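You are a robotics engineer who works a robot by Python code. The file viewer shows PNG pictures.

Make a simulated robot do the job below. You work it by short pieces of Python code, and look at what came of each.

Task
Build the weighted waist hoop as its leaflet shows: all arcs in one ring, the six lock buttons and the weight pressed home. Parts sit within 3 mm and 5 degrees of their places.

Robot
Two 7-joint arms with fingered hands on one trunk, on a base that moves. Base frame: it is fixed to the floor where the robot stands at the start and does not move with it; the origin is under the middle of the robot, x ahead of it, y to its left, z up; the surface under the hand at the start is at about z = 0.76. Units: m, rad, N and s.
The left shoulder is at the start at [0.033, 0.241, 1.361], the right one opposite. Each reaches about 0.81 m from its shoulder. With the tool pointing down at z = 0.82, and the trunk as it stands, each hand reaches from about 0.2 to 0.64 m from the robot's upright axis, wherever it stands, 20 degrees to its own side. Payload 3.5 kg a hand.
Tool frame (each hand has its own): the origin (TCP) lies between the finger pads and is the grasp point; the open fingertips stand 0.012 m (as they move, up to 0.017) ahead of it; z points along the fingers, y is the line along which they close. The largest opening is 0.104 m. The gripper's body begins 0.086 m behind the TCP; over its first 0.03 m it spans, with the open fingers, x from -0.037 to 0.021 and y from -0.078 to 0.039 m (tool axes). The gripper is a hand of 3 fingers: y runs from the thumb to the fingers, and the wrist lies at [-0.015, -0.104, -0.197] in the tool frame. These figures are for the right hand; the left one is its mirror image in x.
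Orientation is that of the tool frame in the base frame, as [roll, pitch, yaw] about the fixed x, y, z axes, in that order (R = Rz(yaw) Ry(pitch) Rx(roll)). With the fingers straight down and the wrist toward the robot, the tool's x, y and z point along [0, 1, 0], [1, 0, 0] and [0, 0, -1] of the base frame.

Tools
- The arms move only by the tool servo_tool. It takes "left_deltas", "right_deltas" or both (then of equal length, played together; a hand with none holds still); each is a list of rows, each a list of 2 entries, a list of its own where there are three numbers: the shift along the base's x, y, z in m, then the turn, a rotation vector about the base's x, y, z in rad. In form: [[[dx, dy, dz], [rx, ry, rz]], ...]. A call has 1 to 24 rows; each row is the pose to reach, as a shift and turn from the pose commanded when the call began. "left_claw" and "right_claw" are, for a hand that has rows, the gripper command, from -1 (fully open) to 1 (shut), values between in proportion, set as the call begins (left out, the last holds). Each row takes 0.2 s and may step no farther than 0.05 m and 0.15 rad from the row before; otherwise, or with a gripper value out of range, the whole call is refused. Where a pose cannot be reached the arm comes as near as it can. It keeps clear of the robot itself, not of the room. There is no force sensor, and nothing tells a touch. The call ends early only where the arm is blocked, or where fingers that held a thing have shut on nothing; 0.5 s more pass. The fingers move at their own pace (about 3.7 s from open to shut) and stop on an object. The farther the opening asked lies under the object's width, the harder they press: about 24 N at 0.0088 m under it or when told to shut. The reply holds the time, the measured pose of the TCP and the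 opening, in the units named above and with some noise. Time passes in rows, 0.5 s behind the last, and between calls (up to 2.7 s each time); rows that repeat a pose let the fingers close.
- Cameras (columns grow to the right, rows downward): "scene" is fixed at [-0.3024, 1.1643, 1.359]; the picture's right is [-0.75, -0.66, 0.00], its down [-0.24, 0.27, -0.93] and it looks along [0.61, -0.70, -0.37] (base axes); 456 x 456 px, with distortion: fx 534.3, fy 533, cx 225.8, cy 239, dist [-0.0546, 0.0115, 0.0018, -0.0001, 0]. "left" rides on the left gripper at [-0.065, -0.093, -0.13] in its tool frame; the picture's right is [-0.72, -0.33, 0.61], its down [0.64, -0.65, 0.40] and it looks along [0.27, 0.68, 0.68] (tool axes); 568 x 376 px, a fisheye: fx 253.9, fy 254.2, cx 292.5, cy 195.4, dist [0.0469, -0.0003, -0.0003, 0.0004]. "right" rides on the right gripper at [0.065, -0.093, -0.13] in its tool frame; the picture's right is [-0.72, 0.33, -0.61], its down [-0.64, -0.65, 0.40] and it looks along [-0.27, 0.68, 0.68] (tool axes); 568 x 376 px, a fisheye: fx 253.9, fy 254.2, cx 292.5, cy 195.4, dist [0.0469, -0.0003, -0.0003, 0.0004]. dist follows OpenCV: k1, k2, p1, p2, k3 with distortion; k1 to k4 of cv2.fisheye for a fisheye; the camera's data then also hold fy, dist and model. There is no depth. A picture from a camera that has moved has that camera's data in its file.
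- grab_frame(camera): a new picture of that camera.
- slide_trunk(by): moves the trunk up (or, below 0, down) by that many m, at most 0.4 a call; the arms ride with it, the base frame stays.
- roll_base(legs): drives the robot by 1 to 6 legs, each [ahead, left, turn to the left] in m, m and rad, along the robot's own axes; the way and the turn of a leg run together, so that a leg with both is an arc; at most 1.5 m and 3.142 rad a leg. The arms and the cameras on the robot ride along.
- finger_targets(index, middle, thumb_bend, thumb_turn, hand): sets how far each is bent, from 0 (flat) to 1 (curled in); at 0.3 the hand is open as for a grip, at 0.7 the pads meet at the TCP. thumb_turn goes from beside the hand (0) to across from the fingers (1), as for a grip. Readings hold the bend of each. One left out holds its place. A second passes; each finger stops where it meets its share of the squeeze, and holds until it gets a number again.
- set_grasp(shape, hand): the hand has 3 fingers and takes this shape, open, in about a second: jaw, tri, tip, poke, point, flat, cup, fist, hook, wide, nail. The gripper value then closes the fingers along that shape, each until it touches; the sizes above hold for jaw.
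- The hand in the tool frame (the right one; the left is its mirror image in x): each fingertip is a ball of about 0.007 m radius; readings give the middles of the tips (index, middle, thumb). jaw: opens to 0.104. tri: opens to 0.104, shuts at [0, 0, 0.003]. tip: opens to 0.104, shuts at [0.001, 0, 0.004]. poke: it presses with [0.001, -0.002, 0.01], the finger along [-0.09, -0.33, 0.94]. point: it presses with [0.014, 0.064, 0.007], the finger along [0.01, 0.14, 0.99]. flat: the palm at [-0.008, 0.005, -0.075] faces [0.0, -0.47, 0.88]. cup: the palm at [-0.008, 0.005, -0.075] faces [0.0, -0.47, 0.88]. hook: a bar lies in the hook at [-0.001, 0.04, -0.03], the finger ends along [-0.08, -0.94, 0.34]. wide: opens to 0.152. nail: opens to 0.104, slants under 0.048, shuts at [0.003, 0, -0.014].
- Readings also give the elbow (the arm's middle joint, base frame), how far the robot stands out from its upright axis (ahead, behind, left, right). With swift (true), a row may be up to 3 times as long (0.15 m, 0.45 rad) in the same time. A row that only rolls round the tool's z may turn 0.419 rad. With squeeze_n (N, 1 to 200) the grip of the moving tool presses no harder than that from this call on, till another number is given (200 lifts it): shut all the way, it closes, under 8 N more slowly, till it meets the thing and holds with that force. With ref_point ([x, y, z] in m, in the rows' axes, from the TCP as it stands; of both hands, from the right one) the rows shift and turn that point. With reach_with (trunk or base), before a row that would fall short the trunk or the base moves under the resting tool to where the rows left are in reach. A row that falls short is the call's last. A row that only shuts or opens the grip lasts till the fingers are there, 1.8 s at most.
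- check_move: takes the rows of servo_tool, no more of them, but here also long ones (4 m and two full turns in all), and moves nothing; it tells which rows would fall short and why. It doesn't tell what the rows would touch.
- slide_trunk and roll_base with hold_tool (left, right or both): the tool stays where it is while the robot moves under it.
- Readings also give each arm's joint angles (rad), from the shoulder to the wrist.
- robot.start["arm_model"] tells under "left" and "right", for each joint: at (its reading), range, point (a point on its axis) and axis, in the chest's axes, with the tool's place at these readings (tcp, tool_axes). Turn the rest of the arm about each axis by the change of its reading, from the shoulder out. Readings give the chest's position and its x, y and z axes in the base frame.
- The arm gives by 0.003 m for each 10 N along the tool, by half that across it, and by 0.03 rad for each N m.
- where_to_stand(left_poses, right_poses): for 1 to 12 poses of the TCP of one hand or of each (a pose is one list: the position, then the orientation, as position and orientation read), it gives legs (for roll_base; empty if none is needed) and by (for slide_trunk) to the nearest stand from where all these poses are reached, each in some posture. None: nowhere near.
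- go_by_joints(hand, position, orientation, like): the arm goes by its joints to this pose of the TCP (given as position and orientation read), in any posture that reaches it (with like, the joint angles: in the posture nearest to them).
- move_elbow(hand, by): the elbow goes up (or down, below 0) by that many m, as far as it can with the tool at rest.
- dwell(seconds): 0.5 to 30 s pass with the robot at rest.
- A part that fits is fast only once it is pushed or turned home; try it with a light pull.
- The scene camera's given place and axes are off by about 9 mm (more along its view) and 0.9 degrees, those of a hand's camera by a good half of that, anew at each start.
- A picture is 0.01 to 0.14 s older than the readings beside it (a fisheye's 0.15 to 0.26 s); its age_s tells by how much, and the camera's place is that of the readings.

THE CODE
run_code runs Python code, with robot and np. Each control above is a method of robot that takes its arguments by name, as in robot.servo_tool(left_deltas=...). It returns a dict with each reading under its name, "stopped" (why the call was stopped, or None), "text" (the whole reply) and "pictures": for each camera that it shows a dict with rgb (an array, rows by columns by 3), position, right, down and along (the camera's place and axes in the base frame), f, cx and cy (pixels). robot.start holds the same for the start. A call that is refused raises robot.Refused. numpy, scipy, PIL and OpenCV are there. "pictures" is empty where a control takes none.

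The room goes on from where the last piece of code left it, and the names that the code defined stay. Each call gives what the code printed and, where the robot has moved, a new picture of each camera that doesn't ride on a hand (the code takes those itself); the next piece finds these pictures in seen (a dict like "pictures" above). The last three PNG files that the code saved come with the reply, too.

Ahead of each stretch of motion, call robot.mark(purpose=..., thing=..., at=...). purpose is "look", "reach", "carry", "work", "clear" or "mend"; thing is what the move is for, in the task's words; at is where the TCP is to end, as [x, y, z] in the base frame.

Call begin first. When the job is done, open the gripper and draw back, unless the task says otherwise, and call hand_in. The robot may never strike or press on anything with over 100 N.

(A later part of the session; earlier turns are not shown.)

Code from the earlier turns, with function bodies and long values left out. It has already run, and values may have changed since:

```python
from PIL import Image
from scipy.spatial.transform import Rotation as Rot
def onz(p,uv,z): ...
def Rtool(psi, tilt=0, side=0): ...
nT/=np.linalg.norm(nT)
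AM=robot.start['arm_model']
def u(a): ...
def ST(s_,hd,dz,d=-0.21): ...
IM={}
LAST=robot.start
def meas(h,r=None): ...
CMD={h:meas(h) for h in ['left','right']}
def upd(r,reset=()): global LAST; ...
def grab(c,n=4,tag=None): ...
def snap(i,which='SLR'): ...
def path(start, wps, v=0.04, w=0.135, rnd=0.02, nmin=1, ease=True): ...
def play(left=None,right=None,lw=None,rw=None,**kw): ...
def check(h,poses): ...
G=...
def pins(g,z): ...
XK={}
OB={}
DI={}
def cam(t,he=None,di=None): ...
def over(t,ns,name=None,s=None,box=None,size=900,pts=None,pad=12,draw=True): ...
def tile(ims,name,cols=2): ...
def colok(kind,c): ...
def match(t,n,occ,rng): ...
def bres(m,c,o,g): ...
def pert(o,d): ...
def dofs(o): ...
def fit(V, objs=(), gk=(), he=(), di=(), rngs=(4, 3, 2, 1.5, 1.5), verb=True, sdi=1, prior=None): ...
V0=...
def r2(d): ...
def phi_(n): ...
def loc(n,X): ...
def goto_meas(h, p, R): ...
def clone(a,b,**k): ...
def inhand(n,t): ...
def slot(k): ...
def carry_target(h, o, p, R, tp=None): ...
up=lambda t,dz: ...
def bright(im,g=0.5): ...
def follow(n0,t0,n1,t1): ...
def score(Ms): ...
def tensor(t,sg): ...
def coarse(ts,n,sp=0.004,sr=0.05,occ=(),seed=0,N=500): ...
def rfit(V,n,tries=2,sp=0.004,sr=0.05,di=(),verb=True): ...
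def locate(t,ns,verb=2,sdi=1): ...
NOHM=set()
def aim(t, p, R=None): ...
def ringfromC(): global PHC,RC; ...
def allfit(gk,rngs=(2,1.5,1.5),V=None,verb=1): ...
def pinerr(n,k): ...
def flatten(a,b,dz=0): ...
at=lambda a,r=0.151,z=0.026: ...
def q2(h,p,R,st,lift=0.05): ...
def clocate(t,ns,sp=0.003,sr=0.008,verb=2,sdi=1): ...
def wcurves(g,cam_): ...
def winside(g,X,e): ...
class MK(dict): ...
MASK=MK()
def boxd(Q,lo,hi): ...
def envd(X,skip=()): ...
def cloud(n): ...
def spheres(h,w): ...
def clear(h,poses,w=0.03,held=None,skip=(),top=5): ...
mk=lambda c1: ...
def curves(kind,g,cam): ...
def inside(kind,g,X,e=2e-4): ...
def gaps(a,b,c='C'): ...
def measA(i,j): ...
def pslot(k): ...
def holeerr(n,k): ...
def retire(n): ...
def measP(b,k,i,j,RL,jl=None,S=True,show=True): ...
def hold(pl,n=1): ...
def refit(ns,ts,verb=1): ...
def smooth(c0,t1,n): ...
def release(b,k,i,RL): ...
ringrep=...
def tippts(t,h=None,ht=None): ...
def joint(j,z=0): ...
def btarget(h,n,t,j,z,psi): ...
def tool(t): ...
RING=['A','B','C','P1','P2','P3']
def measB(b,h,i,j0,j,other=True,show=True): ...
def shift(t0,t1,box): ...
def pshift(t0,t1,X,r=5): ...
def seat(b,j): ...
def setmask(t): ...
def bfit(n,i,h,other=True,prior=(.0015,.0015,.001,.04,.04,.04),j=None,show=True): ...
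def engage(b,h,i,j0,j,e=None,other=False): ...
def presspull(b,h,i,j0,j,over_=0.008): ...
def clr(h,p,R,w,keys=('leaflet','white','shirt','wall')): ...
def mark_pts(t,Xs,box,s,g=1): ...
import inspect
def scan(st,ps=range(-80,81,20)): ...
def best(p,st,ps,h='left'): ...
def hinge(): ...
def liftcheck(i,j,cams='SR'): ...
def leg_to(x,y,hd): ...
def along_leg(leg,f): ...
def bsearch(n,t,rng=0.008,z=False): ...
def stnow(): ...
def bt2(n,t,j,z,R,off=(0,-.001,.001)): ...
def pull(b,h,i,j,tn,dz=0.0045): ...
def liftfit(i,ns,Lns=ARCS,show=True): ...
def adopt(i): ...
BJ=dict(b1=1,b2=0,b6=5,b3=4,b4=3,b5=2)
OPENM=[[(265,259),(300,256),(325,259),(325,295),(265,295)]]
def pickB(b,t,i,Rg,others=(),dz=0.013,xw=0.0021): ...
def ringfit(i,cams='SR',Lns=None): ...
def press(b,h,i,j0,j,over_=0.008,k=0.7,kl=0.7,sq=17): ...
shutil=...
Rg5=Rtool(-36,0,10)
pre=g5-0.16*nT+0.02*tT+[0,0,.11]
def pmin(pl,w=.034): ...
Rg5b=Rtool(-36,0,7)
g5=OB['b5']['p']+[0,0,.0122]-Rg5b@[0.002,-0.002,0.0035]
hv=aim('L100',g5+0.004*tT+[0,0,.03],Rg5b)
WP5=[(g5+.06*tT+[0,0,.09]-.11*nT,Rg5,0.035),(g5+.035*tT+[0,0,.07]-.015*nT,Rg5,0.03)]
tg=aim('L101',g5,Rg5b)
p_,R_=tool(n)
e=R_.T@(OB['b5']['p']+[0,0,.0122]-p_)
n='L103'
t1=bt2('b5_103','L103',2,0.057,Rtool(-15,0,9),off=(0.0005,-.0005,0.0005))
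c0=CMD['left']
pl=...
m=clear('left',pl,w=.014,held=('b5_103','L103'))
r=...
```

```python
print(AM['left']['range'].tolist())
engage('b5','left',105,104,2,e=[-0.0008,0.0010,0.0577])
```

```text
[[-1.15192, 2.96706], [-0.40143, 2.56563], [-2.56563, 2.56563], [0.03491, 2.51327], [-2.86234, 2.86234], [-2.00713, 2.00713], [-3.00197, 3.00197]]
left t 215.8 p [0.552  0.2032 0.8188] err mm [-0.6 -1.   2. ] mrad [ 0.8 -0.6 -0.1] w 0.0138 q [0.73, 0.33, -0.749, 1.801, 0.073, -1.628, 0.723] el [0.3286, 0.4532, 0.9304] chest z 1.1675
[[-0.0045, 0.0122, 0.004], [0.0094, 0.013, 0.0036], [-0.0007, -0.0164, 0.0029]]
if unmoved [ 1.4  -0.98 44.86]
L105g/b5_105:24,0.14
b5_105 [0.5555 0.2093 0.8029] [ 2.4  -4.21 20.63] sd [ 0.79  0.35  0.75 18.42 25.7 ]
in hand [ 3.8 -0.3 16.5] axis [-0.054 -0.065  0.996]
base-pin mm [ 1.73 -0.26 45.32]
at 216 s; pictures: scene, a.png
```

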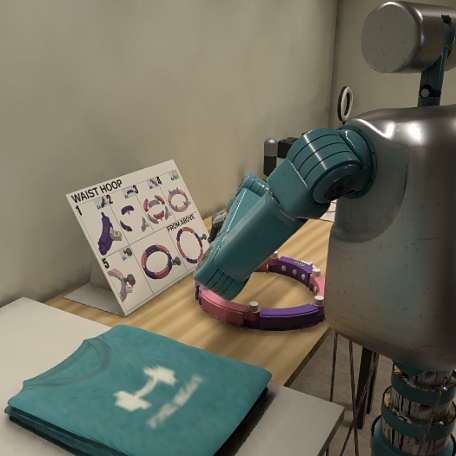

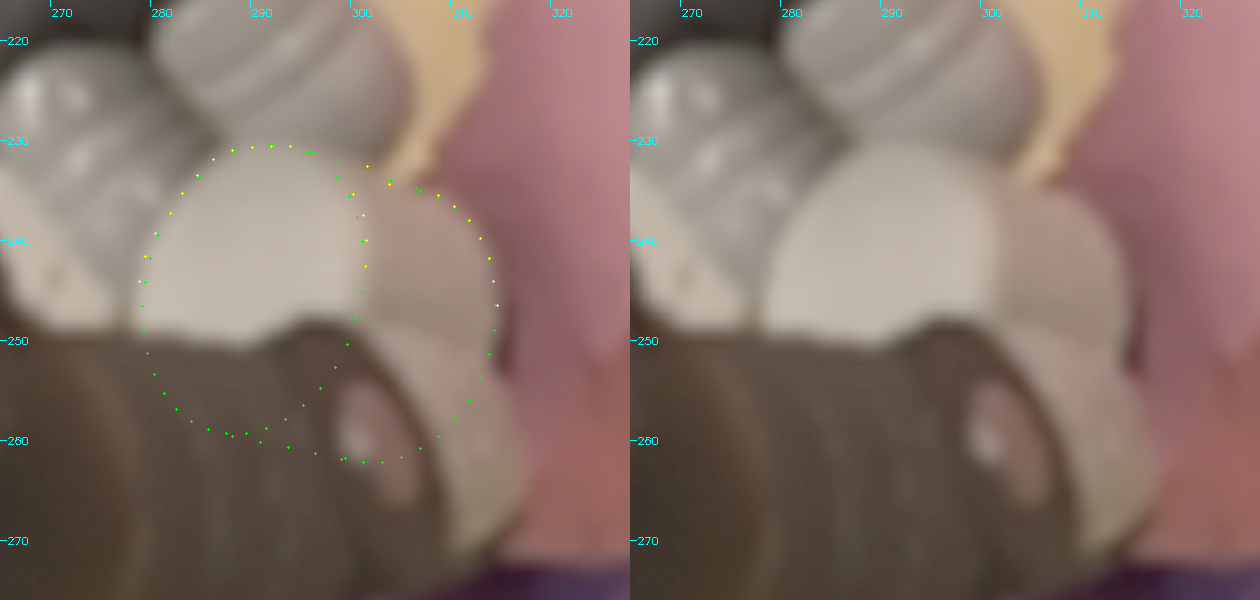

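```python
tn=press('b5','left',106,105,2,k=0.3,kl=0.4,over_=0.0085,sq=200)
if OB['b5_106']['p'][2]-G['zT']<0.0418:
    pull('b5','left',106,2,tn,dz=0.0055);shutil.copy('b.png','c.png')
    clocate('R100',RING,verb=0,sdi=3);DI['R72']=DI['R100'].copy();liftfit(107,['A','P1'],Lns=['A','P1','C'],show=True)
```

```text
left t 216.9 p [0.5522 0.2032 0.8106] err mm [ 0.1 -1.4  6.3] mrad [-2.8 -6.5 -0.4] w 0.013 q [0.712, 0.333, -0.737, 1.791, 0.084, -1.593, 0.728] el [0.325, 0.4534, 0.9246] chest z 1.1665
[[-0.0052, 0.0097, 0.0024], [0.0102, 0.0133, 0.0036], [0.0008, -0.0164, 0.0032]]
if unmoved [ 1.42 -0.53 38.04]
L106g/b5_106:21,0.11
b5_106 [0.5557 0.2099 0.796 ] [-1.25 -2.68 20.59] sd [ 0.8   0.35  0.78 16.41 28.57]
in hand [ 4.8  0.  16.2] axis [-0.051  0.004  0.999]
base-pin mm [ 1.95  0.34 38.44]
left t 218.2 p [0.5507 0.2046 0.8184] err mm [-1.4  0.   0.1] mrad [ 4.6  1.8 -1.1] w 0.0129 q [0.721, 0.333, -0.73, 1.808, 0.096, -1.625, 0.717] el [0.3278, 0.4554, 0.9287] chest z 1.1658
[[-0.0054, 0.0125, 0.0043], [0.0107, 0.0131, 0.004], [-0.0002, -0.0161, 0.0024]]
arc end shift in hand cam [0.89 0.48] if loose [3.33 0.54]
S107/A_107:7,0.08 S107/B_107:59,0.13 S107/C_107:110,0.10 S107/P1_107:15,0.21 S107/P2_107:56,0.30 S107/P3_107:56,0.35 R107/A_107:55,0.09 R107/B_107:4,0.28 R107/C_107:55,0.27 R107/P1_107:68,0.11 R107/P2_107:77,0.22 L107/A_107:50,0.13 L107/P1_107:84,0.17 L107/C_107:22,0.24
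A_107 [0.5371 0.2847 0.7587] [-1.23 -0.7  27.18] sd [0.76 0.68 0.7  5.73 5.97 5.82]
B_107 [0.2732 0.2999 0.7576] [  0.     0.   142.92] sd [0.55 0.69 9.44]
C_107 [0.4018 0.0703 0.7576] [  0.     0.   -99.05] sd [0.49 0.39 4.22]
P1_107 [0.534  0.1345 0.7587] [  0.93  -0.42 -30.13] sd [0.54 0.6  0.47 4.99 5.91 3.94]
P2_107 [0.2703 0.1533 0.7576] [   0.      0.   -145.45] sd [0.47 0.6  6.4 ]
P3_107 [0.4086 0.3663 0.7576] [ 0.    0.   88.53] sd [0.74 0.62 9.94]
 R107 [-0.67 -1.17  2.66 -0.25  0.18 -1.55] sd [1.   0.96 1.05 2.65 2.05 2.32]
 L107 [-0.31  0.5   2.01  4.08  0.72  2.9 ] sd [0.81 0.82 0.57 4.29 4.4  3.28]
A [[-1.0, -0.5, 2.5], [0.0, -0.1, -0.7]]
B [[1.3, 0.2, 0.0], [0.1, 1.1, 0.0]]
C [[0.3, 0.1, 0.0], [0.2, -0.8, 0.0]]
P1 [[-1.2, -0.1, -0.3], [-0.4, -0.6, 2.1]]
P2 [[-0.2, 0.2, 0.0], [-0.7, -0.1, 0.0]]
P3 [[-0.4, 1.6, 0.0], [-0.4, 0.4, 0.0]]
at 218 s; pictures: scene, c.png, a.png, b.png
```

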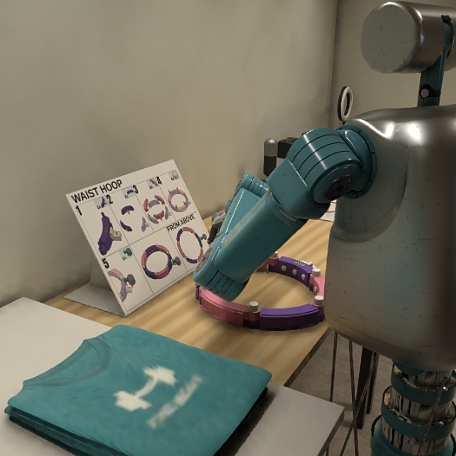

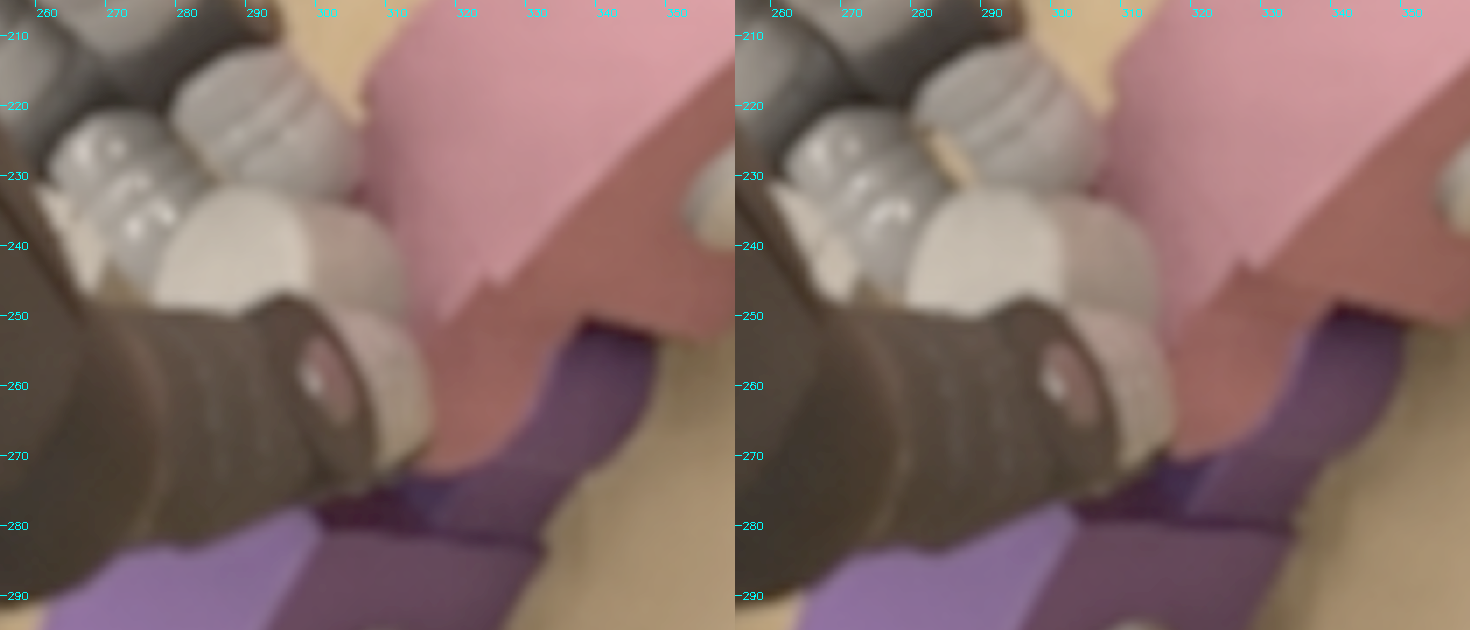

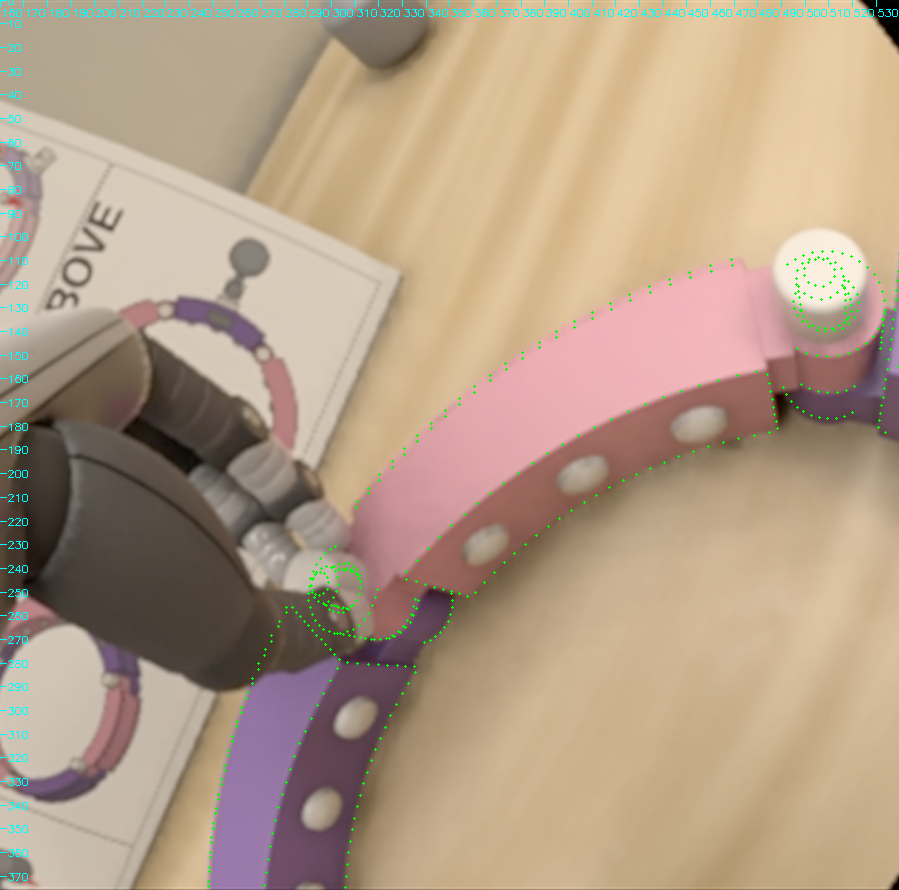

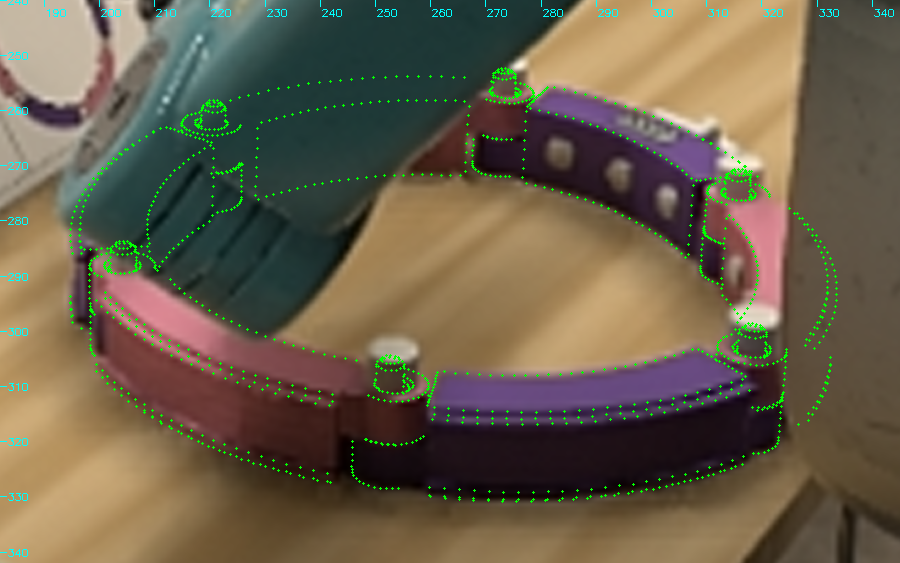

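```python
print('j0',' '.join('%d:%.2f'%(a,q2('left',joint(0,.054),Rtool(a),stnow(),.04)) for a in range(-140,21,20)))
print(OB['W'],LW if 'LW' in globals() else None);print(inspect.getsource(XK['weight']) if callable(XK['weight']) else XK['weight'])
Wb=np.array([0.789,-0.051,G['zT']+.036]);Pb=np.array([0.397,-0.032,G['zT']+.036]);Ps=np.array([0.399,0.021,G['zT']+.046])
res=[]
for s_ in (-.3,-.25,-.2,-.15,-.1,-.05):
  for hd in (-70,-55,-40,-25,-10):
    for dz in (-.08,-.13,-.195):
      for al in (-55,-70,-90):
        st=ST(s_,hd,dz);a=q2('left',Wb,Rtool(108+al),st,.04)
        if a<0.45:continue
        b=q2('left',Pb,Rtool(-92+al),st,.05);res.append((round(min(a,b),2),round(a,2),round(b,2),s_,hd,dz,al))
for x in sorted(res)[::-1][:14]:print(*x)
print();
for x in sorted([x for x in res if x[5]==-.195])[::-1][:6]:print(*x)
```

```text
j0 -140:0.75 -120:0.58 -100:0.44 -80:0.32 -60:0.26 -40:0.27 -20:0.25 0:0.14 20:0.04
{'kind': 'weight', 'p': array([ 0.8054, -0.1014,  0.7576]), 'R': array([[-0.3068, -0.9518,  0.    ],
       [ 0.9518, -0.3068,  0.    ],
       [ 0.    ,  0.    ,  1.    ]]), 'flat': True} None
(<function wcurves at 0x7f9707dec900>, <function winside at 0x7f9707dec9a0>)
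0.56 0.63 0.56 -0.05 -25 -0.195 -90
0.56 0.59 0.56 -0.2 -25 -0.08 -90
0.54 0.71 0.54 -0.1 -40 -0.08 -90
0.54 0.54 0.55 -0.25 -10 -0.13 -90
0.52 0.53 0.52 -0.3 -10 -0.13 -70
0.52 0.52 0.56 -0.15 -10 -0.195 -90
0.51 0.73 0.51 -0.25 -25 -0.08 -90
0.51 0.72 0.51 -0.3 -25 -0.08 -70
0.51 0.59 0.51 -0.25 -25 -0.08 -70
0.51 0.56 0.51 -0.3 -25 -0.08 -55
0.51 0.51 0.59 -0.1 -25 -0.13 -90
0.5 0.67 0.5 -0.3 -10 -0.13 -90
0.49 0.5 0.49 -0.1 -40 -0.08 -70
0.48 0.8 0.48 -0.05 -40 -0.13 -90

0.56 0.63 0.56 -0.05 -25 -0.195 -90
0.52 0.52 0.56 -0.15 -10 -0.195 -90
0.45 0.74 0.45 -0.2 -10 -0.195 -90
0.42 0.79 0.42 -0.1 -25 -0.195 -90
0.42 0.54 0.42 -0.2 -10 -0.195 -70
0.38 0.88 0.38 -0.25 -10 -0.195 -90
at 218 s; pictures: none, as the robot has not moved
```

```python
adopt(107)
c0=(tn[0]+0.002*u(28)+[0,0,0.0015],tn[1]);Rj=Rtool(-90);gj=joint(0,0.0402)+[0,0,.0155]-Rj@[0.002,-0.002,0]
pl=path(c0,[up(c0,0.035)+(0.025,),(gj+[0.02,0.02,.05],Rj),(gj+[0,0,.03],Rj,0.02)])
m=clear('left',pl[1:],w=.034);r=check('left',pl+[(gj,Rj),(gj+[-.008,-.018,0],Rj)]);print(len(pl))
if 'every row is in reach' in r['text'] and m>0.012:
    robot.mark(purpose='clear',thing='lock button',at=up(c0,0.035)[0].tolist())
    r=play(left=[c0]);r=play(left=[c0],lw=0.034);seat('b5',2)
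    robot.mark(purpose='mend',thing='ring of arcs',at=gj.tolist())
    r=play(left=hold(pl));snap(108,'SLR')
    clocate('L108',RING,verb=2,sdi=2);ringfit(108,'SRL')
    Image.fromarray(bright(over('L108',RING,box=[0,0,568,376],s=2),.7)).save('a.png');over('R108',RING,'b.png');over('S108',RING,'c.png')
```

```text
hinge angles [np.float64(8.9), np.float64(-2.7), np.float64(1.4), np.float64(-5.6), np.float64(11.6), np.float64(-13.6)]
centre [0.4042 0.218 ] radii [137.3 158.5 148.8 148.3 147.2 160.6]
clearance [('b2', (0.022, 13, 2)), ('A', (0.027, 0, 2)), ('C', (0.029, 13, 2)), ('P1', (0.03, 0, 0)), ('P2', (0.034, 13, 2))]
every row is in reach
left fingertips at the last pose, as now bent (base frame): [[0.314, 0.069, 0.809], [0.331, 0.069, 0.809], [0.32, 0.098, 0.81]]
15
left t 218.8 p [0.554  0.2054 0.814 ] err mm [ 0.1 -0.1 -0.3] mrad [4.6 1.8 0.9] w 0.0138 q [0.717, 0.335, -0.73, 1.796, 0.094, -1.609, 0.717] el [0.3308, 0.456, 0.9254] chest z 1.1659
left t 220.2 p [0.5522 0.2057 0.8146] err mm [-1.7  0.2  0.3] mrad [4.6 1.8 0.9] w 0.0342 q [0.717, 0.333, -0.73, 1.796, 0.094, -1.611, 0.717] el [0.3255, 0.4553, 0.9289] chest z 1.1659
left t 223.7 p [0.328  0.0994 0.8431] err mm [-0.5 -0.7 -0.2] mrad [ 3.6 -7.   3. ] w 0.0345 q [0.703, 0.342, -0.951, 2.14, 0.738, -1.442, -0.009] el [0.3203, 0.4555, 0.9247] chest z 1.1662
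L108/C:54,0.23 L108/P1:50,0.27 L108/P2:84,0.32 L108/b1:49,0.23 L108/b2:33,0.31 L108/b6:21,0.55
 L108 [-0.7   1.98 -1.41  5.54  0.6  -4.89] sd [0.33 0.4  0.23 1.95 1.61 1.22]
S108/P2:65,0.23 S108/b1:33,0.70 S108/b2:46,0.30 S108/b6:46,0.23 S108/b3:48,0.26 S108/b4:25,0.50 S108/b5:27,0.45 R108/C:57,0.28 R108/P1:47,0.23 R108/b1:44,0.37 R108/b2:48,0.26 R108/b5:39,0.43 L108/P2:88,0.26 L108/b2:34,0.33
A [0.5374 0.2856 0.7576] [ 0.    0.   28.13]
B [0.2728 0.2993 0.7576] [  0.     0.   143.16]
C [0.4016 0.0706 0.7576] [  0.     0.   -98.77]
P1 [0.5348 0.1348 0.7576] [  0.     0.   -30.19]
P2 [0.2702 0.1533 0.7576] [   0.      0.   -145.31]
P3 [0.409  0.3654 0.7576] [ 0.    0.   87.94]
b1 [0.4789 0.0789 0.7978] [0. 0. 0.]
b2 [0.3301 0.1023 0.7978] [0. 0. 0.]
b6 [0.2432 0.2264 0.7978] [0. 0. 0.]
b3 [0.3334 0.3476 0.7978] [0. 0. 0.]
b4 [0.4802 0.3487 0.7978] [0. 0. 0.]
b5 [0.5538 0.2095 0.7978] [0. 0. 0.]
hinge angles [np.float64(8.6), np.float64(-1.7), np.float64(-0.2), np.float64(-4.8), np.float64(11.5), np.float64(-13.5)]
centre [0.4044 0.218 ] radii [137.6 157.8 151.  147.9 147.4 160.9]
at 224 s; pictures: scene, a.png, b.png, c.png
```

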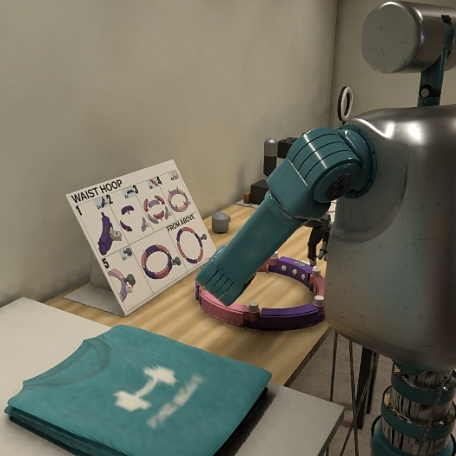

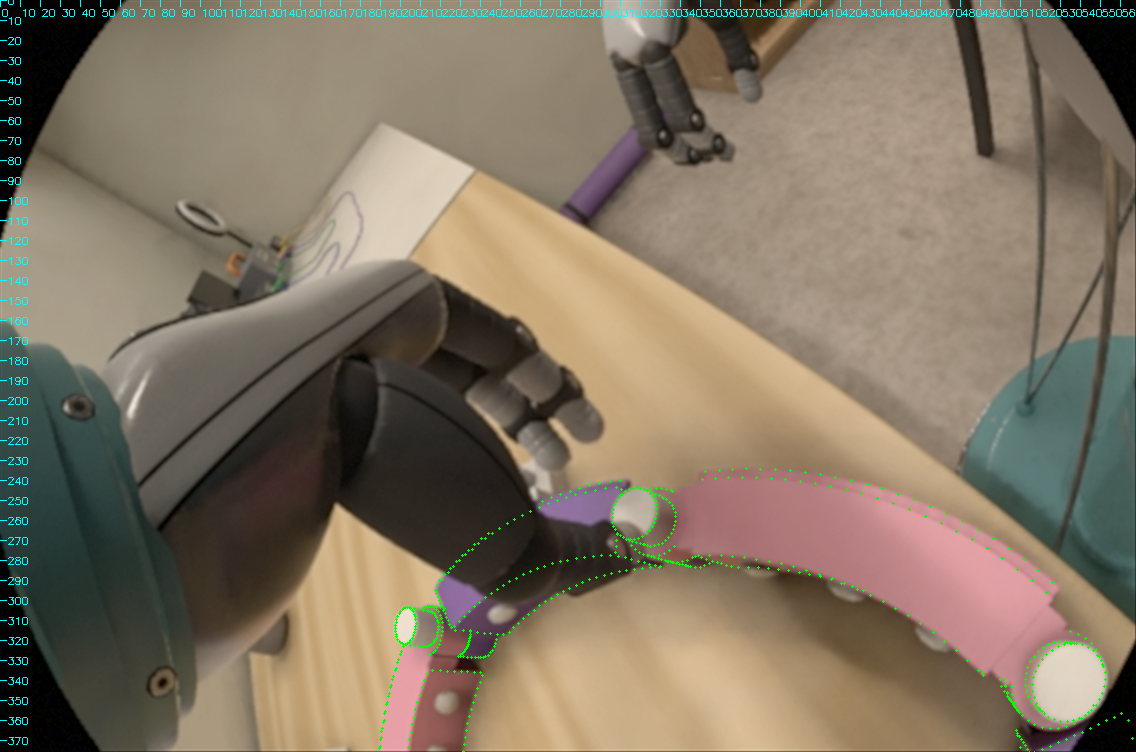

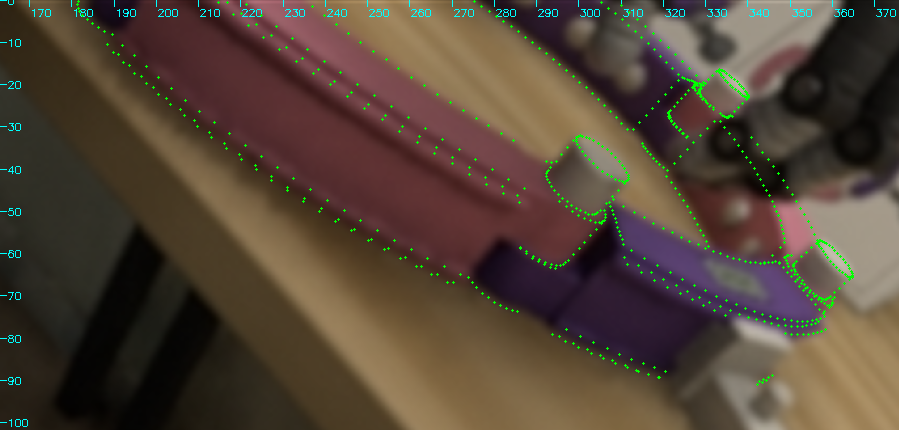

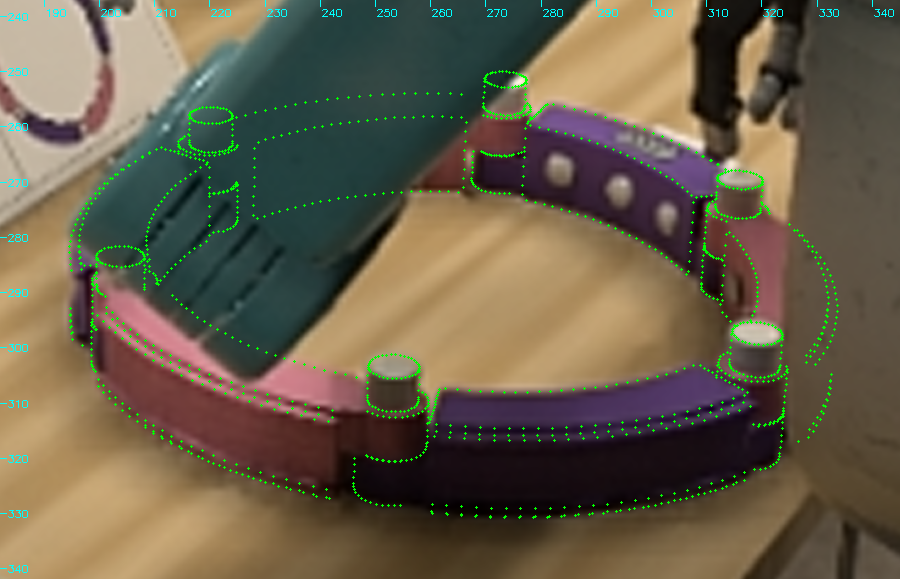

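```python
OB['b4']['p']=joint(3,.0402)
c=cam('S108');e=np.array(LAST['left_elbow']);print('elbow low point',[(z,np.round(onz(c,[227,305],z)-e,3)) for z in(.83,.85,.87)])
ph=(phi_('A')-120+phi_('P3')-180)/2;cc=(loc('A',[-G['R'],0,0])+loc('P3',[-G['R'],0,0]))/2
print(ph,cc,[np.round((cc+G['R']*u(ph-30+60*j)-joint(j))[:2]*1e3,1) for j in range(6)])
dj=cc+G['R']*u(ph-30)-joint(0);dj[2]=0
gj=joint(0,0.0402)+[0,0,.0155]-Rj@[0.002,-0.002,0];tg=aim('L108',gj,Rj)
r=play(left=path(CMD['left'],[tg+(0.02,)]));r=play(left=[tg],lw=0,squeeze_n=9);print(r['left_fingertips'])
snap(109,'LRS')
t1=(tg[0]+dj*1.03,Rj);robot.mark(purpose='work',thing='ring of arcs',at=t1[0].tolist())
r=play(left=hold(smooth(tg,t1,6)));print(r['left_fingertips']);snap(110,'LRS')
tile([IM[t]['rgb'] for t in('L109','L110','R109','R110')],'a.png')
```

```text
elbow low point [(0.83, array([ 0.028, -0.039, -0.095])), (0.85, array([ 0.004, -0.01 , -0.075])), (0.87, array([-0.021,  0.018, -0.055]))]
-91.96304423004966 [0.404  0.2147 0.7576] [array([ -6. , -15.2]), array([-4.3,  2.6]), array([-0.5, -0.1]), array([-0.3, -0. ]), array([-0.9,  0.2]), array([ 9.7, -7.1])]
left t 225.0 p [0.3301 0.1013 0.8125] err mm [ 0.2 -0.9 -1. ] mrad [ 5.6 -8.   1. ] w 0.0345 q [0.654, 0.367, -0.974, 2.091, 0.707, -1.356, -0.058] el [0.3092, 0.4663, 0.9163] chest z 1.1662
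left t 227.0 p [0.33   0.1013 0.8125] err mm [ 0.1 -0.9 -1. ] mrad [ 4.6 -7.   1. ] w 0.0155 q [0.654, 0.367, -0.974, 2.091, 0.705, -1.356, -0.058] el [0.3098, 0.4664, 0.9144] chest z 1.1662
[[-0.0057, 0.014, 0.0038], [0.0111, 0.0109, 0.0044], [-0.0002, -0.0164, 0.0026]]
left t 228.5 p [0.325  0.0871 0.8124] err mm [ 1.3  0.5 -1.1] mrad [ 5.6 -7.   5. ] w 0.0156 q [0.665, 0.318, -0.997, 2.061, 0.677, -1.365, -0.04] el [0.3083, 0.4518, 0.9141] chest z 1.1662
[[-0.0057, 0.014, 0.0038], [0.0117, 0.0114, 0.0035], [-0.0001, -0.0175, 0.0022]]
at 229 s; pictures: scene, a.png
```

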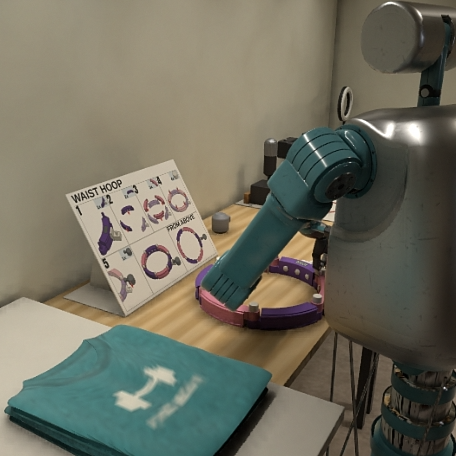

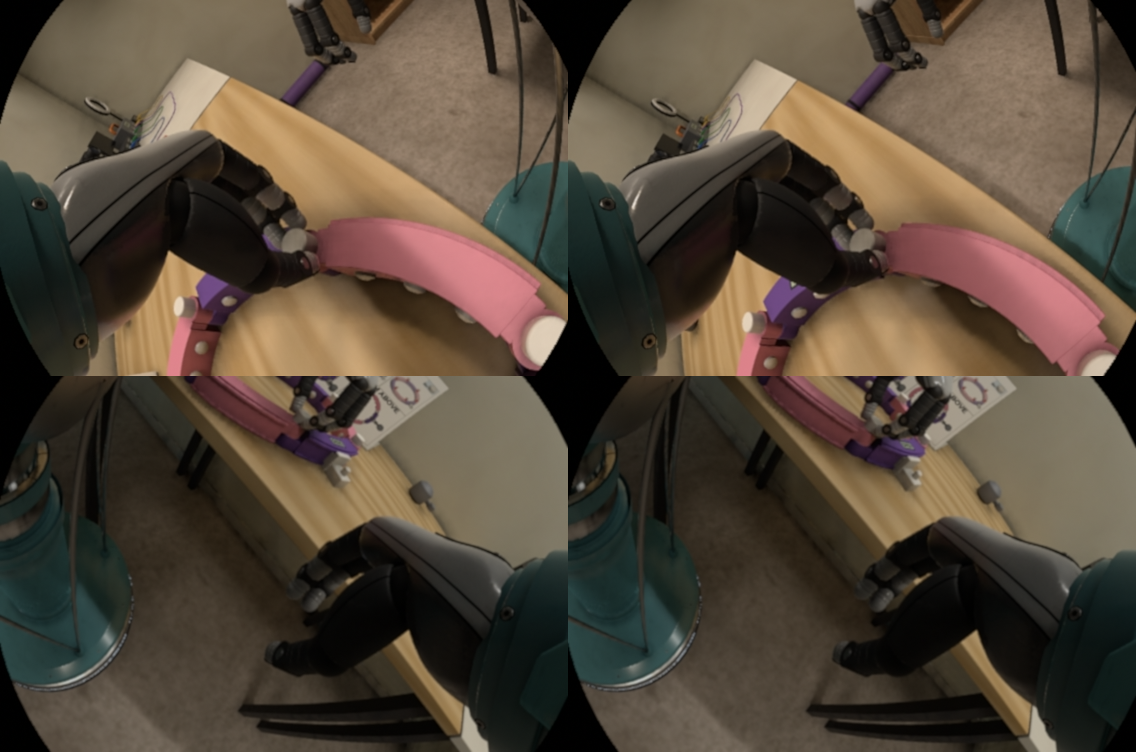

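```python
for n in RING: OB[n+'_b']=dict(OB[n])
for t in list(V0): V0[t]=[m+'_b' if m in RING else m for m in V0[t]]
for n,k in dict(C=0,P1=60,B=240,P2=300).items(): OB[n]=dict(OB[n],p=cc+G['R']*u(ph+k),R=Rot.from_euler('z',ph+k,degrees=True).as_matrix())
for b,j in BJ.items():OB[b]['p']=joint(j,.0402)
MASK['S110']=[[(199,283),(222,255),(245,220),(345,220),(345,340),(323,320),(323,280),(298,270),(298,240),(265,275),(252,297),(232,312)]]
MASK['R110']=[[(290,0),(390,0),(380,50),(335,66),(300,55)]]
DI['R110']=DI['R108'].copy();setmask('L110');DI['L110']=DI['L108'].copy();clocate('L110',['C','P1','P2','b1','b2','b6'],verb=1,sdi=2)
V0['S110']=['A','B','C','P3','b3','b6','b1'];V0['R110']=['C','P2','W'];V0['L110']=['C','P1','P2','b1','b2','b6']
Ms=fit({t:V0[t] for t in('S110','R110','L110')},['B','C','P1','P2','P3','b1','b2','b3','b6'],di=['R110','L110'],sdi=1.5,rngs=(3,2,1.5,1.5),prior=[.003]*3+[.03]*3,verb=2);hinge();ringrep()
print([np.round((cc+G['R']*u(ph-30+60*j)-joint(j))[:2]*1e3,1) for j in range(6)])
Image.fromarray(bright(over('L110',V0['L110'],box=[150,190,568,376],s=2.5),.7)).save('a.png');over('R110',['C','P2'],'b.png');over('S110',RING,'c.png')
```

```text
L110/C:33,0.33 L110/P1:41,0.20 L110/P2:60,0.76 L110/b1:21,0.80 L110/b2:27,0.91 L110/b6:14,0.62
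S110/A:13,0.09 S110/B:62,0.10 S110/C:55,0.10 S110/P3:37,0.21 S110/b3:48,0.21 S110/b6:39,0.12 R110/C:36,0.22 R110/P2:75,0.21 R110/W:84,0.30 L110/C:34,0.20 L110/P1:42,0.17 L110/P2:73,0.26 L110/b1:19,0.16 L110/b2:25,0.21 L110/b6:16,0.23
B [0.2752 0.296  0.7576] [  0.     0.   146.97] sd [0.53 0.69 9.29]
C [0.3989 0.0644 0.7576] [  0.     0.   -92.84] sd [0.61 0.42 4.64]
P1 [0.5328 0.1339 0.7576] [  0.     0.   -32.25] sd [ 0.83  0.87 10.12]
P2 [0.2702 0.145  0.7576] [   0.      0.   -151.23] sd [0.55 0.61 4.04]
P3 [0.4089 0.3654 0.7576] [ 0.    0.   87.84] sd [ 0.9   0.77 10.04]
b1 [0.4748 0.0808 0.7978] [0. 0. 0.] sd [0.87 0.62]
b2 [0.3241 0.0877 0.7978] [0. 0. 0.] sd [0.59 0.48]
b3 [0.333  0.3479 0.7978] [0. 0. 0.] sd [0.79 0.81]
b6 [0.2507 0.2209 0.7978] [0. 0. 0.] sd [0.59 0.59]
 R110 [-1.73 -1.89  1.18 -5.36  4.84 -0.77] sd [0.89 0.96 0.9  2.38 1.18 2.3 ]
 L110 [-0.65 -0.81  0.81 -5.14  3.22 -1.56] sd [0.61 0.68 0.54 3.14 2.64 3.12]
hinge angles [np.float64(0.6), np.float64(0.4), np.float64(-0.3), np.float64(-0.9), np.float64(1.8), np.float64(-1.6)]
centre [0.4039 0.2152] radii [149.6 152.1 151.4 150.5 150.6 153. ]
P1 [[0.35, 0.07], [-0.95, 0.9]] mid [-0.2  0.7] 0.59
A [[-1.71, 2.19], [-3.97, 1.0]] mid [-3.   1.9] 0.97
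P3 [[-4.63, 0.86], [-4.71, -0.92]] mid [-4.9 -0. ] 0.68
B [[-4.37, -0.86], [-4.79, -0.58]] mid [-4.5 -0.7] -0.19
P2 [[-4.22, -1.65], [-0.49, 0.32]] mid [-2.1 -1.2] 1.6
[array([-0.4, -1.5]), array([-0.3,  0.8]), array([-0.5, -0.1]), array([-0.3, -0. ]), array([ 0. , -0.5]), array([ 2.4, -2. ])]
at 229 s; pictures: a.png, b.png, c.png
```

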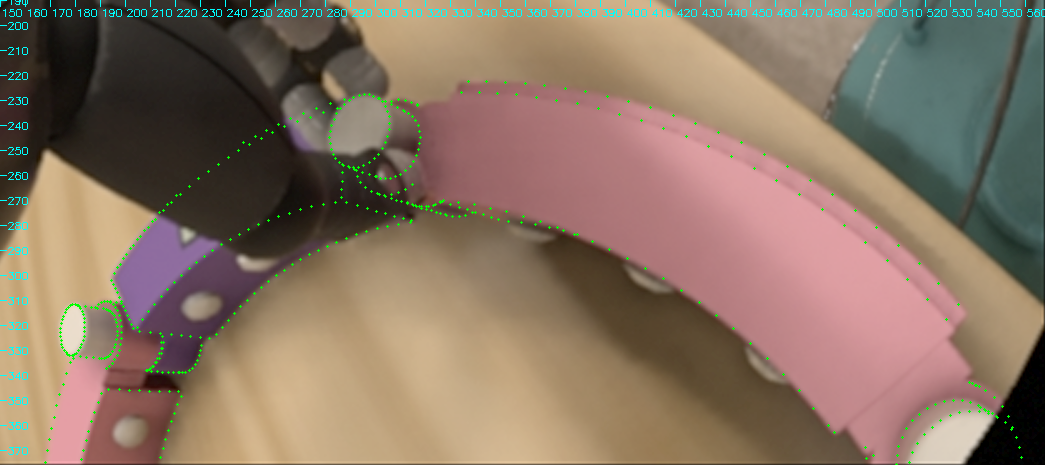

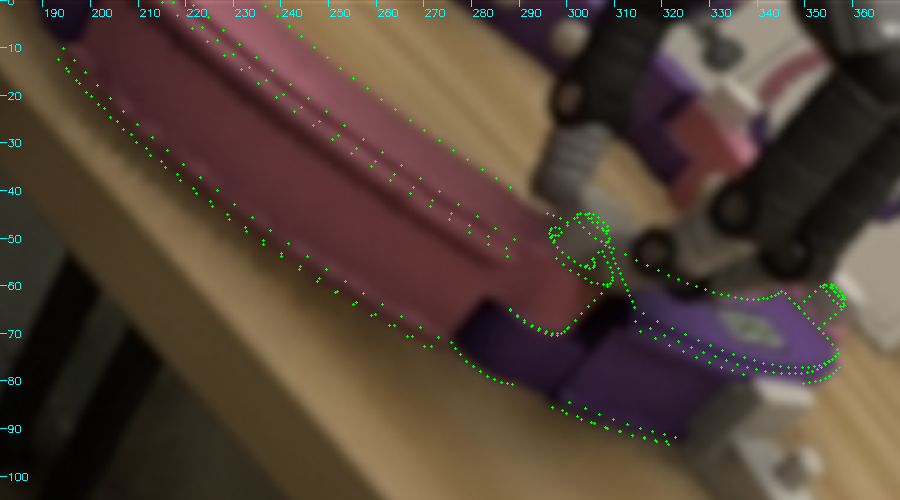

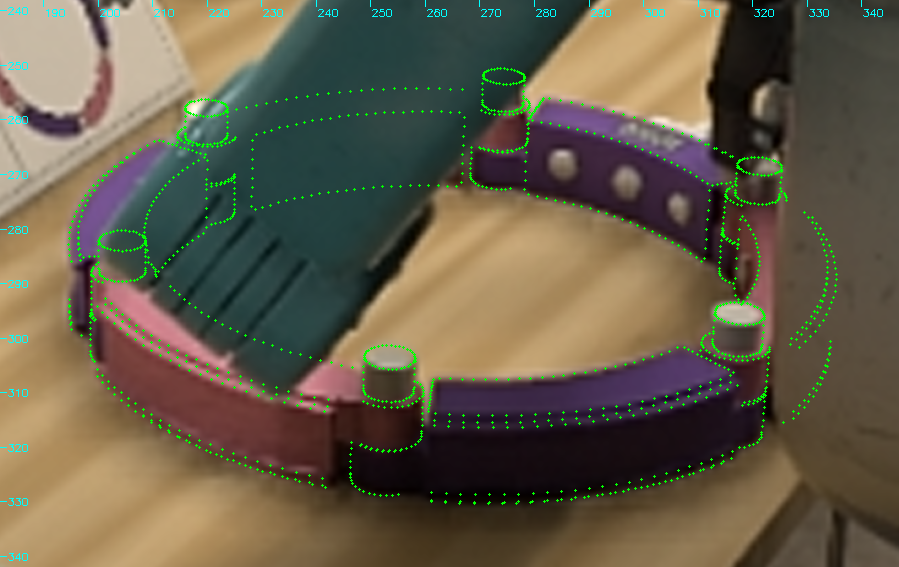

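```python
c0=CMD['left'];t1=(c0[0]+[0,-0.0022,0],Rj)
r=play(left=hold(smooth(c0,t1,2)));snap(111,'LRS')
for a in 'SRL':
    V0[a+'111']=V0[a+'110'];MASK[a+'111']=MASK[a+'110']
    if a!='S':DI[a+'111']=DI[a+'110'].copy()
NOHM.add('L111');locate('L111',['P1','b1','C','P2'],verb=0,sdi=1.5)
Ms=fit({t:V0[t] for t in('S111','R111','L111')},['B','C','P1','P2','P3','b1','b2','b3','b6'],di=['R111','L111'],sdi=1.5,rngs=(3,2,1.5,1.5),prior=[.003]*3+[.03]*3,verb=1);hinge();ringrep()
print([np.round((cc+G['R']*u(ph-30+60*j)-joint(j))[:2]*1e3,1) for j in range(6)])
```

```text
left t 229.2 p [0.3236 0.0834 0.8133] err mm [-0.1 -1.  -0.2] mrad [ 5.6 -7.   5. ] w 0.0154 q [0.667, 0.311, -0.998, 2.054, 0.674, -1.365, -0.038] el [0.3101, 0.4501, 0.9125] chest z 1.1662
S111/A:13,0.10 S111/B:60,0.12 S111/C:55,0.13 S111/P3:37,0.17 S111/b3:48,0.22 S111/b6:38,0.37 R111/C:36,0.22 R111/P2:75,0.17 R111/W:85,0.30 L111/C:36,0.09 L111/P1:42,0.17 L111/P2:73,0.23 L111/b1:24,0.24 L111/b2:25,0.24 L111/b6:14,0.44
B [0.2757 0.2952 0.7576] [  0.     0.   147.74] sd [0.53 0.72 8.88]
C [0.3988 0.0635 0.7576] [  0.     0.   -92.24] sd [0.66 0.42 4.68]
P1 [0.5324 0.1335 0.7576] [  0.     0.   -32.53] sd [ 0.85  0.88 10.65]
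P2 [0.2705 0.1437 0.7576] [   0.      0.   -151.89] sd [0.58 0.63 4.17]
P3 [0.4088 0.3655 0.7576] [ 0.    0.   87.82] sd [0.79 0.77 9.38]
b1 [0.4743 0.0806 0.7978] [0. 0. 0.] sd [0.86 0.62]
b2 [0.3231 0.0865 0.7978] [0. 0. 0.] sd [0.63 0.49]
b3 [0.333  0.348  0.7978] [0. 0. 0.] sd [0.79 0.81]
b6 [0.252  0.2177 0.7978] [0. 0. 0.] sd [0.63 0.62]
hinge angles [np.float64(-0.3), np.float64(0.7), np.float64(-0.3), np.float64(-0.1), np.float64(0.4), np.float64(-0.3)]
centre [0.404  0.2147] radii [150.9 151.6 151.2 150.9 151.1 151.5]
P1 [[-0.01, 0.15], [0.64, -0.26]] mid [ 0.3 -0.1] -0.29
A [[-0.15, 1.49], [-1.02, 1.03]] mid [-0.6  1.4] 0.37
P3 [[-1.78, 0.96], [-1.79, 0.79]] mid [-1.8  0.9] 0.07
B [[-1.52, 0.67], [-1.55, 0.69]] mid [-1.5  0.7] -0.01
P2 [[-1.33, -0.26], [-0.52, 0.17]] mid [-0.9 -0.2] 0.35
[array([-0. ,  0.2]), array([-0.,  1.]), array([-0.5, -0.1]), array([-0.3, -0. ]), array([ 0.2, -0.4]), array([ 0.8, -0.8])]
at 229 s; pictures: scene
```

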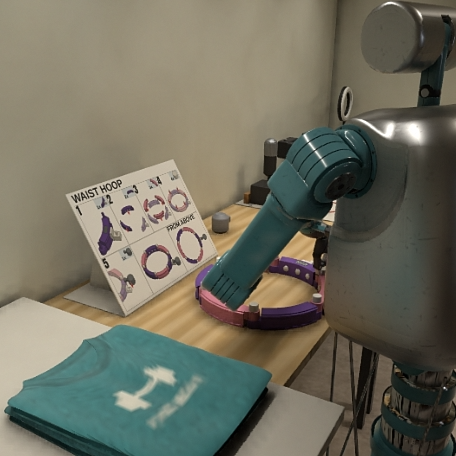

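```python
c0=CMD['left'];robot.mark(purpose='clear',thing='ring of arcs',at=up(c0,0.125)[0].tolist())
r=play(left=[c0],lw=0.038);r=play(left=path(c0,[up(c0,0.03)+(0.022,)]))
r=upd(robot.slide_trunk(by=0.095),['left','right']);print(r['text'][:1200])
snap(112,'SLR');tile([IM[t]['rgb'] for t in('L112','R112')],'a.png')
res=[]
for s_ in (-.25,-.2,-.15,-.1,-.05):
  for hd in (-45,-38,-31,-24,-18):
      for al in (-65,-78,-90):
        st=ST(s_,hd,-.1);a=q2('left',Wb,Rtool(108+al),st,.04)
        if a<0.45:continue
        b=q2('left',Pb,Rtool(-92+al),st,.05);c_=q2('left',Ps,Rtool(-92+al),st,.05);res.append((round(min(a,b,c_),2),round(a,2),round(b,2),round(c_,2),s_,hd,al))
for x in sorted(res)[::-1][:14]:print(*x)
```

```text
left t 230.6 p [0.3237 0.0832 0.8133] err mm [-0.  -1.2 -0.2] mrad [ 5.6 -8.   2. ] w 0.0367 q [0.668, 0.311, -0.998, 2.054, 0.674, -1.363, -0.04] el [0.3101, 0.4501, 0.9125] chest z 1.1662
left t 231.7 p [0.3227 0.0843 0.8432] err mm [-1.  -0.1 -0.3] mrad [ 3.6 -6.   2. ] w 0.0368 q [0.716, 0.291, -0.972, 2.107, 0.71, -1.449, 0.005] el [0.3192, 0.4402, 0.9205] chest z 1.1662
t: 233.4
left_position: [0.3232, 0.0837, 0.9361]
left_orientation: [-3.137, -0.006, 0.002]
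left_width: 0.0368
left_shape: jaw
left_bend: [0.55, 0.55, 0.56, 1.0]
left_fingertips: [[-0.006, 0.0268, 0.0042], [0.0115, 0.0259, 0.0039], [0.0004, -0.0273, 0.0032]]
left_joint angles: [0.738, 0.316, -1.014, 2.011, 0.785, -1.365, -0.002]
left_elbow: [0.3182, 0.4478, 1.0329]
right_position: [0.1608, -0.0926, 0.8755]
right_orientation: [-3.124, -0.016, 1.991]
right_width: 0.04
right_shape: jaw
right_bend: [0.55, 0.54, 0.54, 1.0]
right_fingertips: [[0.0061, 0.027, 0.0037], [-0.0116, 0.0281, 0.0035], [-0.0001, -0.0274, 0.0032]]
right_joint angles: [-0.576, 1.159, -0.07, 2.447, 0.7, -0.761, 0.127]
right_elbow: [-0.1696, -0.261, 1.1479]
trunk travel left (down, up): [-0.356, 0.398]
robot x, y, heading: [-0.0081, 0.2244, -0.315]
stands out: [0.399, 0.24, 0.378, 0.592]
chest position: [0.0193, 0.2164, 1.2626]
chest axes: [[0.948, -0.3062, -0.0867], [0.3073, 0.9516, 0.0], [0.0825, -0.0267, 0.9962]]
0.53 0.56 0.53 0.53 -0.25 -18 -78
0.51 0.64 0.53 0.51 -0.25 -18 -90
0.51 0.51 0.59 0.52 -0.15 -24 -90
0.5 0.55 0.61 0.5 -0.05 -38 -90
0.5 0.55 0.59 0.5 -0.1 -31 -90
0.47 0.7 0.51 0.47 -0.2 -24 -90
0.47 0.61 0.5 0.47 -0.2 -24 -78
0.47 0.47 0.59 0.54 -0.2 -18 -90
0.46 0.76 0.46 0.46 -0.25 -24 -78
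0.45 0.65 0.45 0.47 -0.25 -24 -65
0.44 0.82 0.45 0.44 -0.25 -24 -90
0.43 0.75 0.49 0.43 -0.15 -31 -90
0.43 0.66 0.48 0.43 -0.15 -31 -78
0.42 0.5 0.45 0.42 -0.15 -31 -65
at 233 s; pictures: scene, a.png
```

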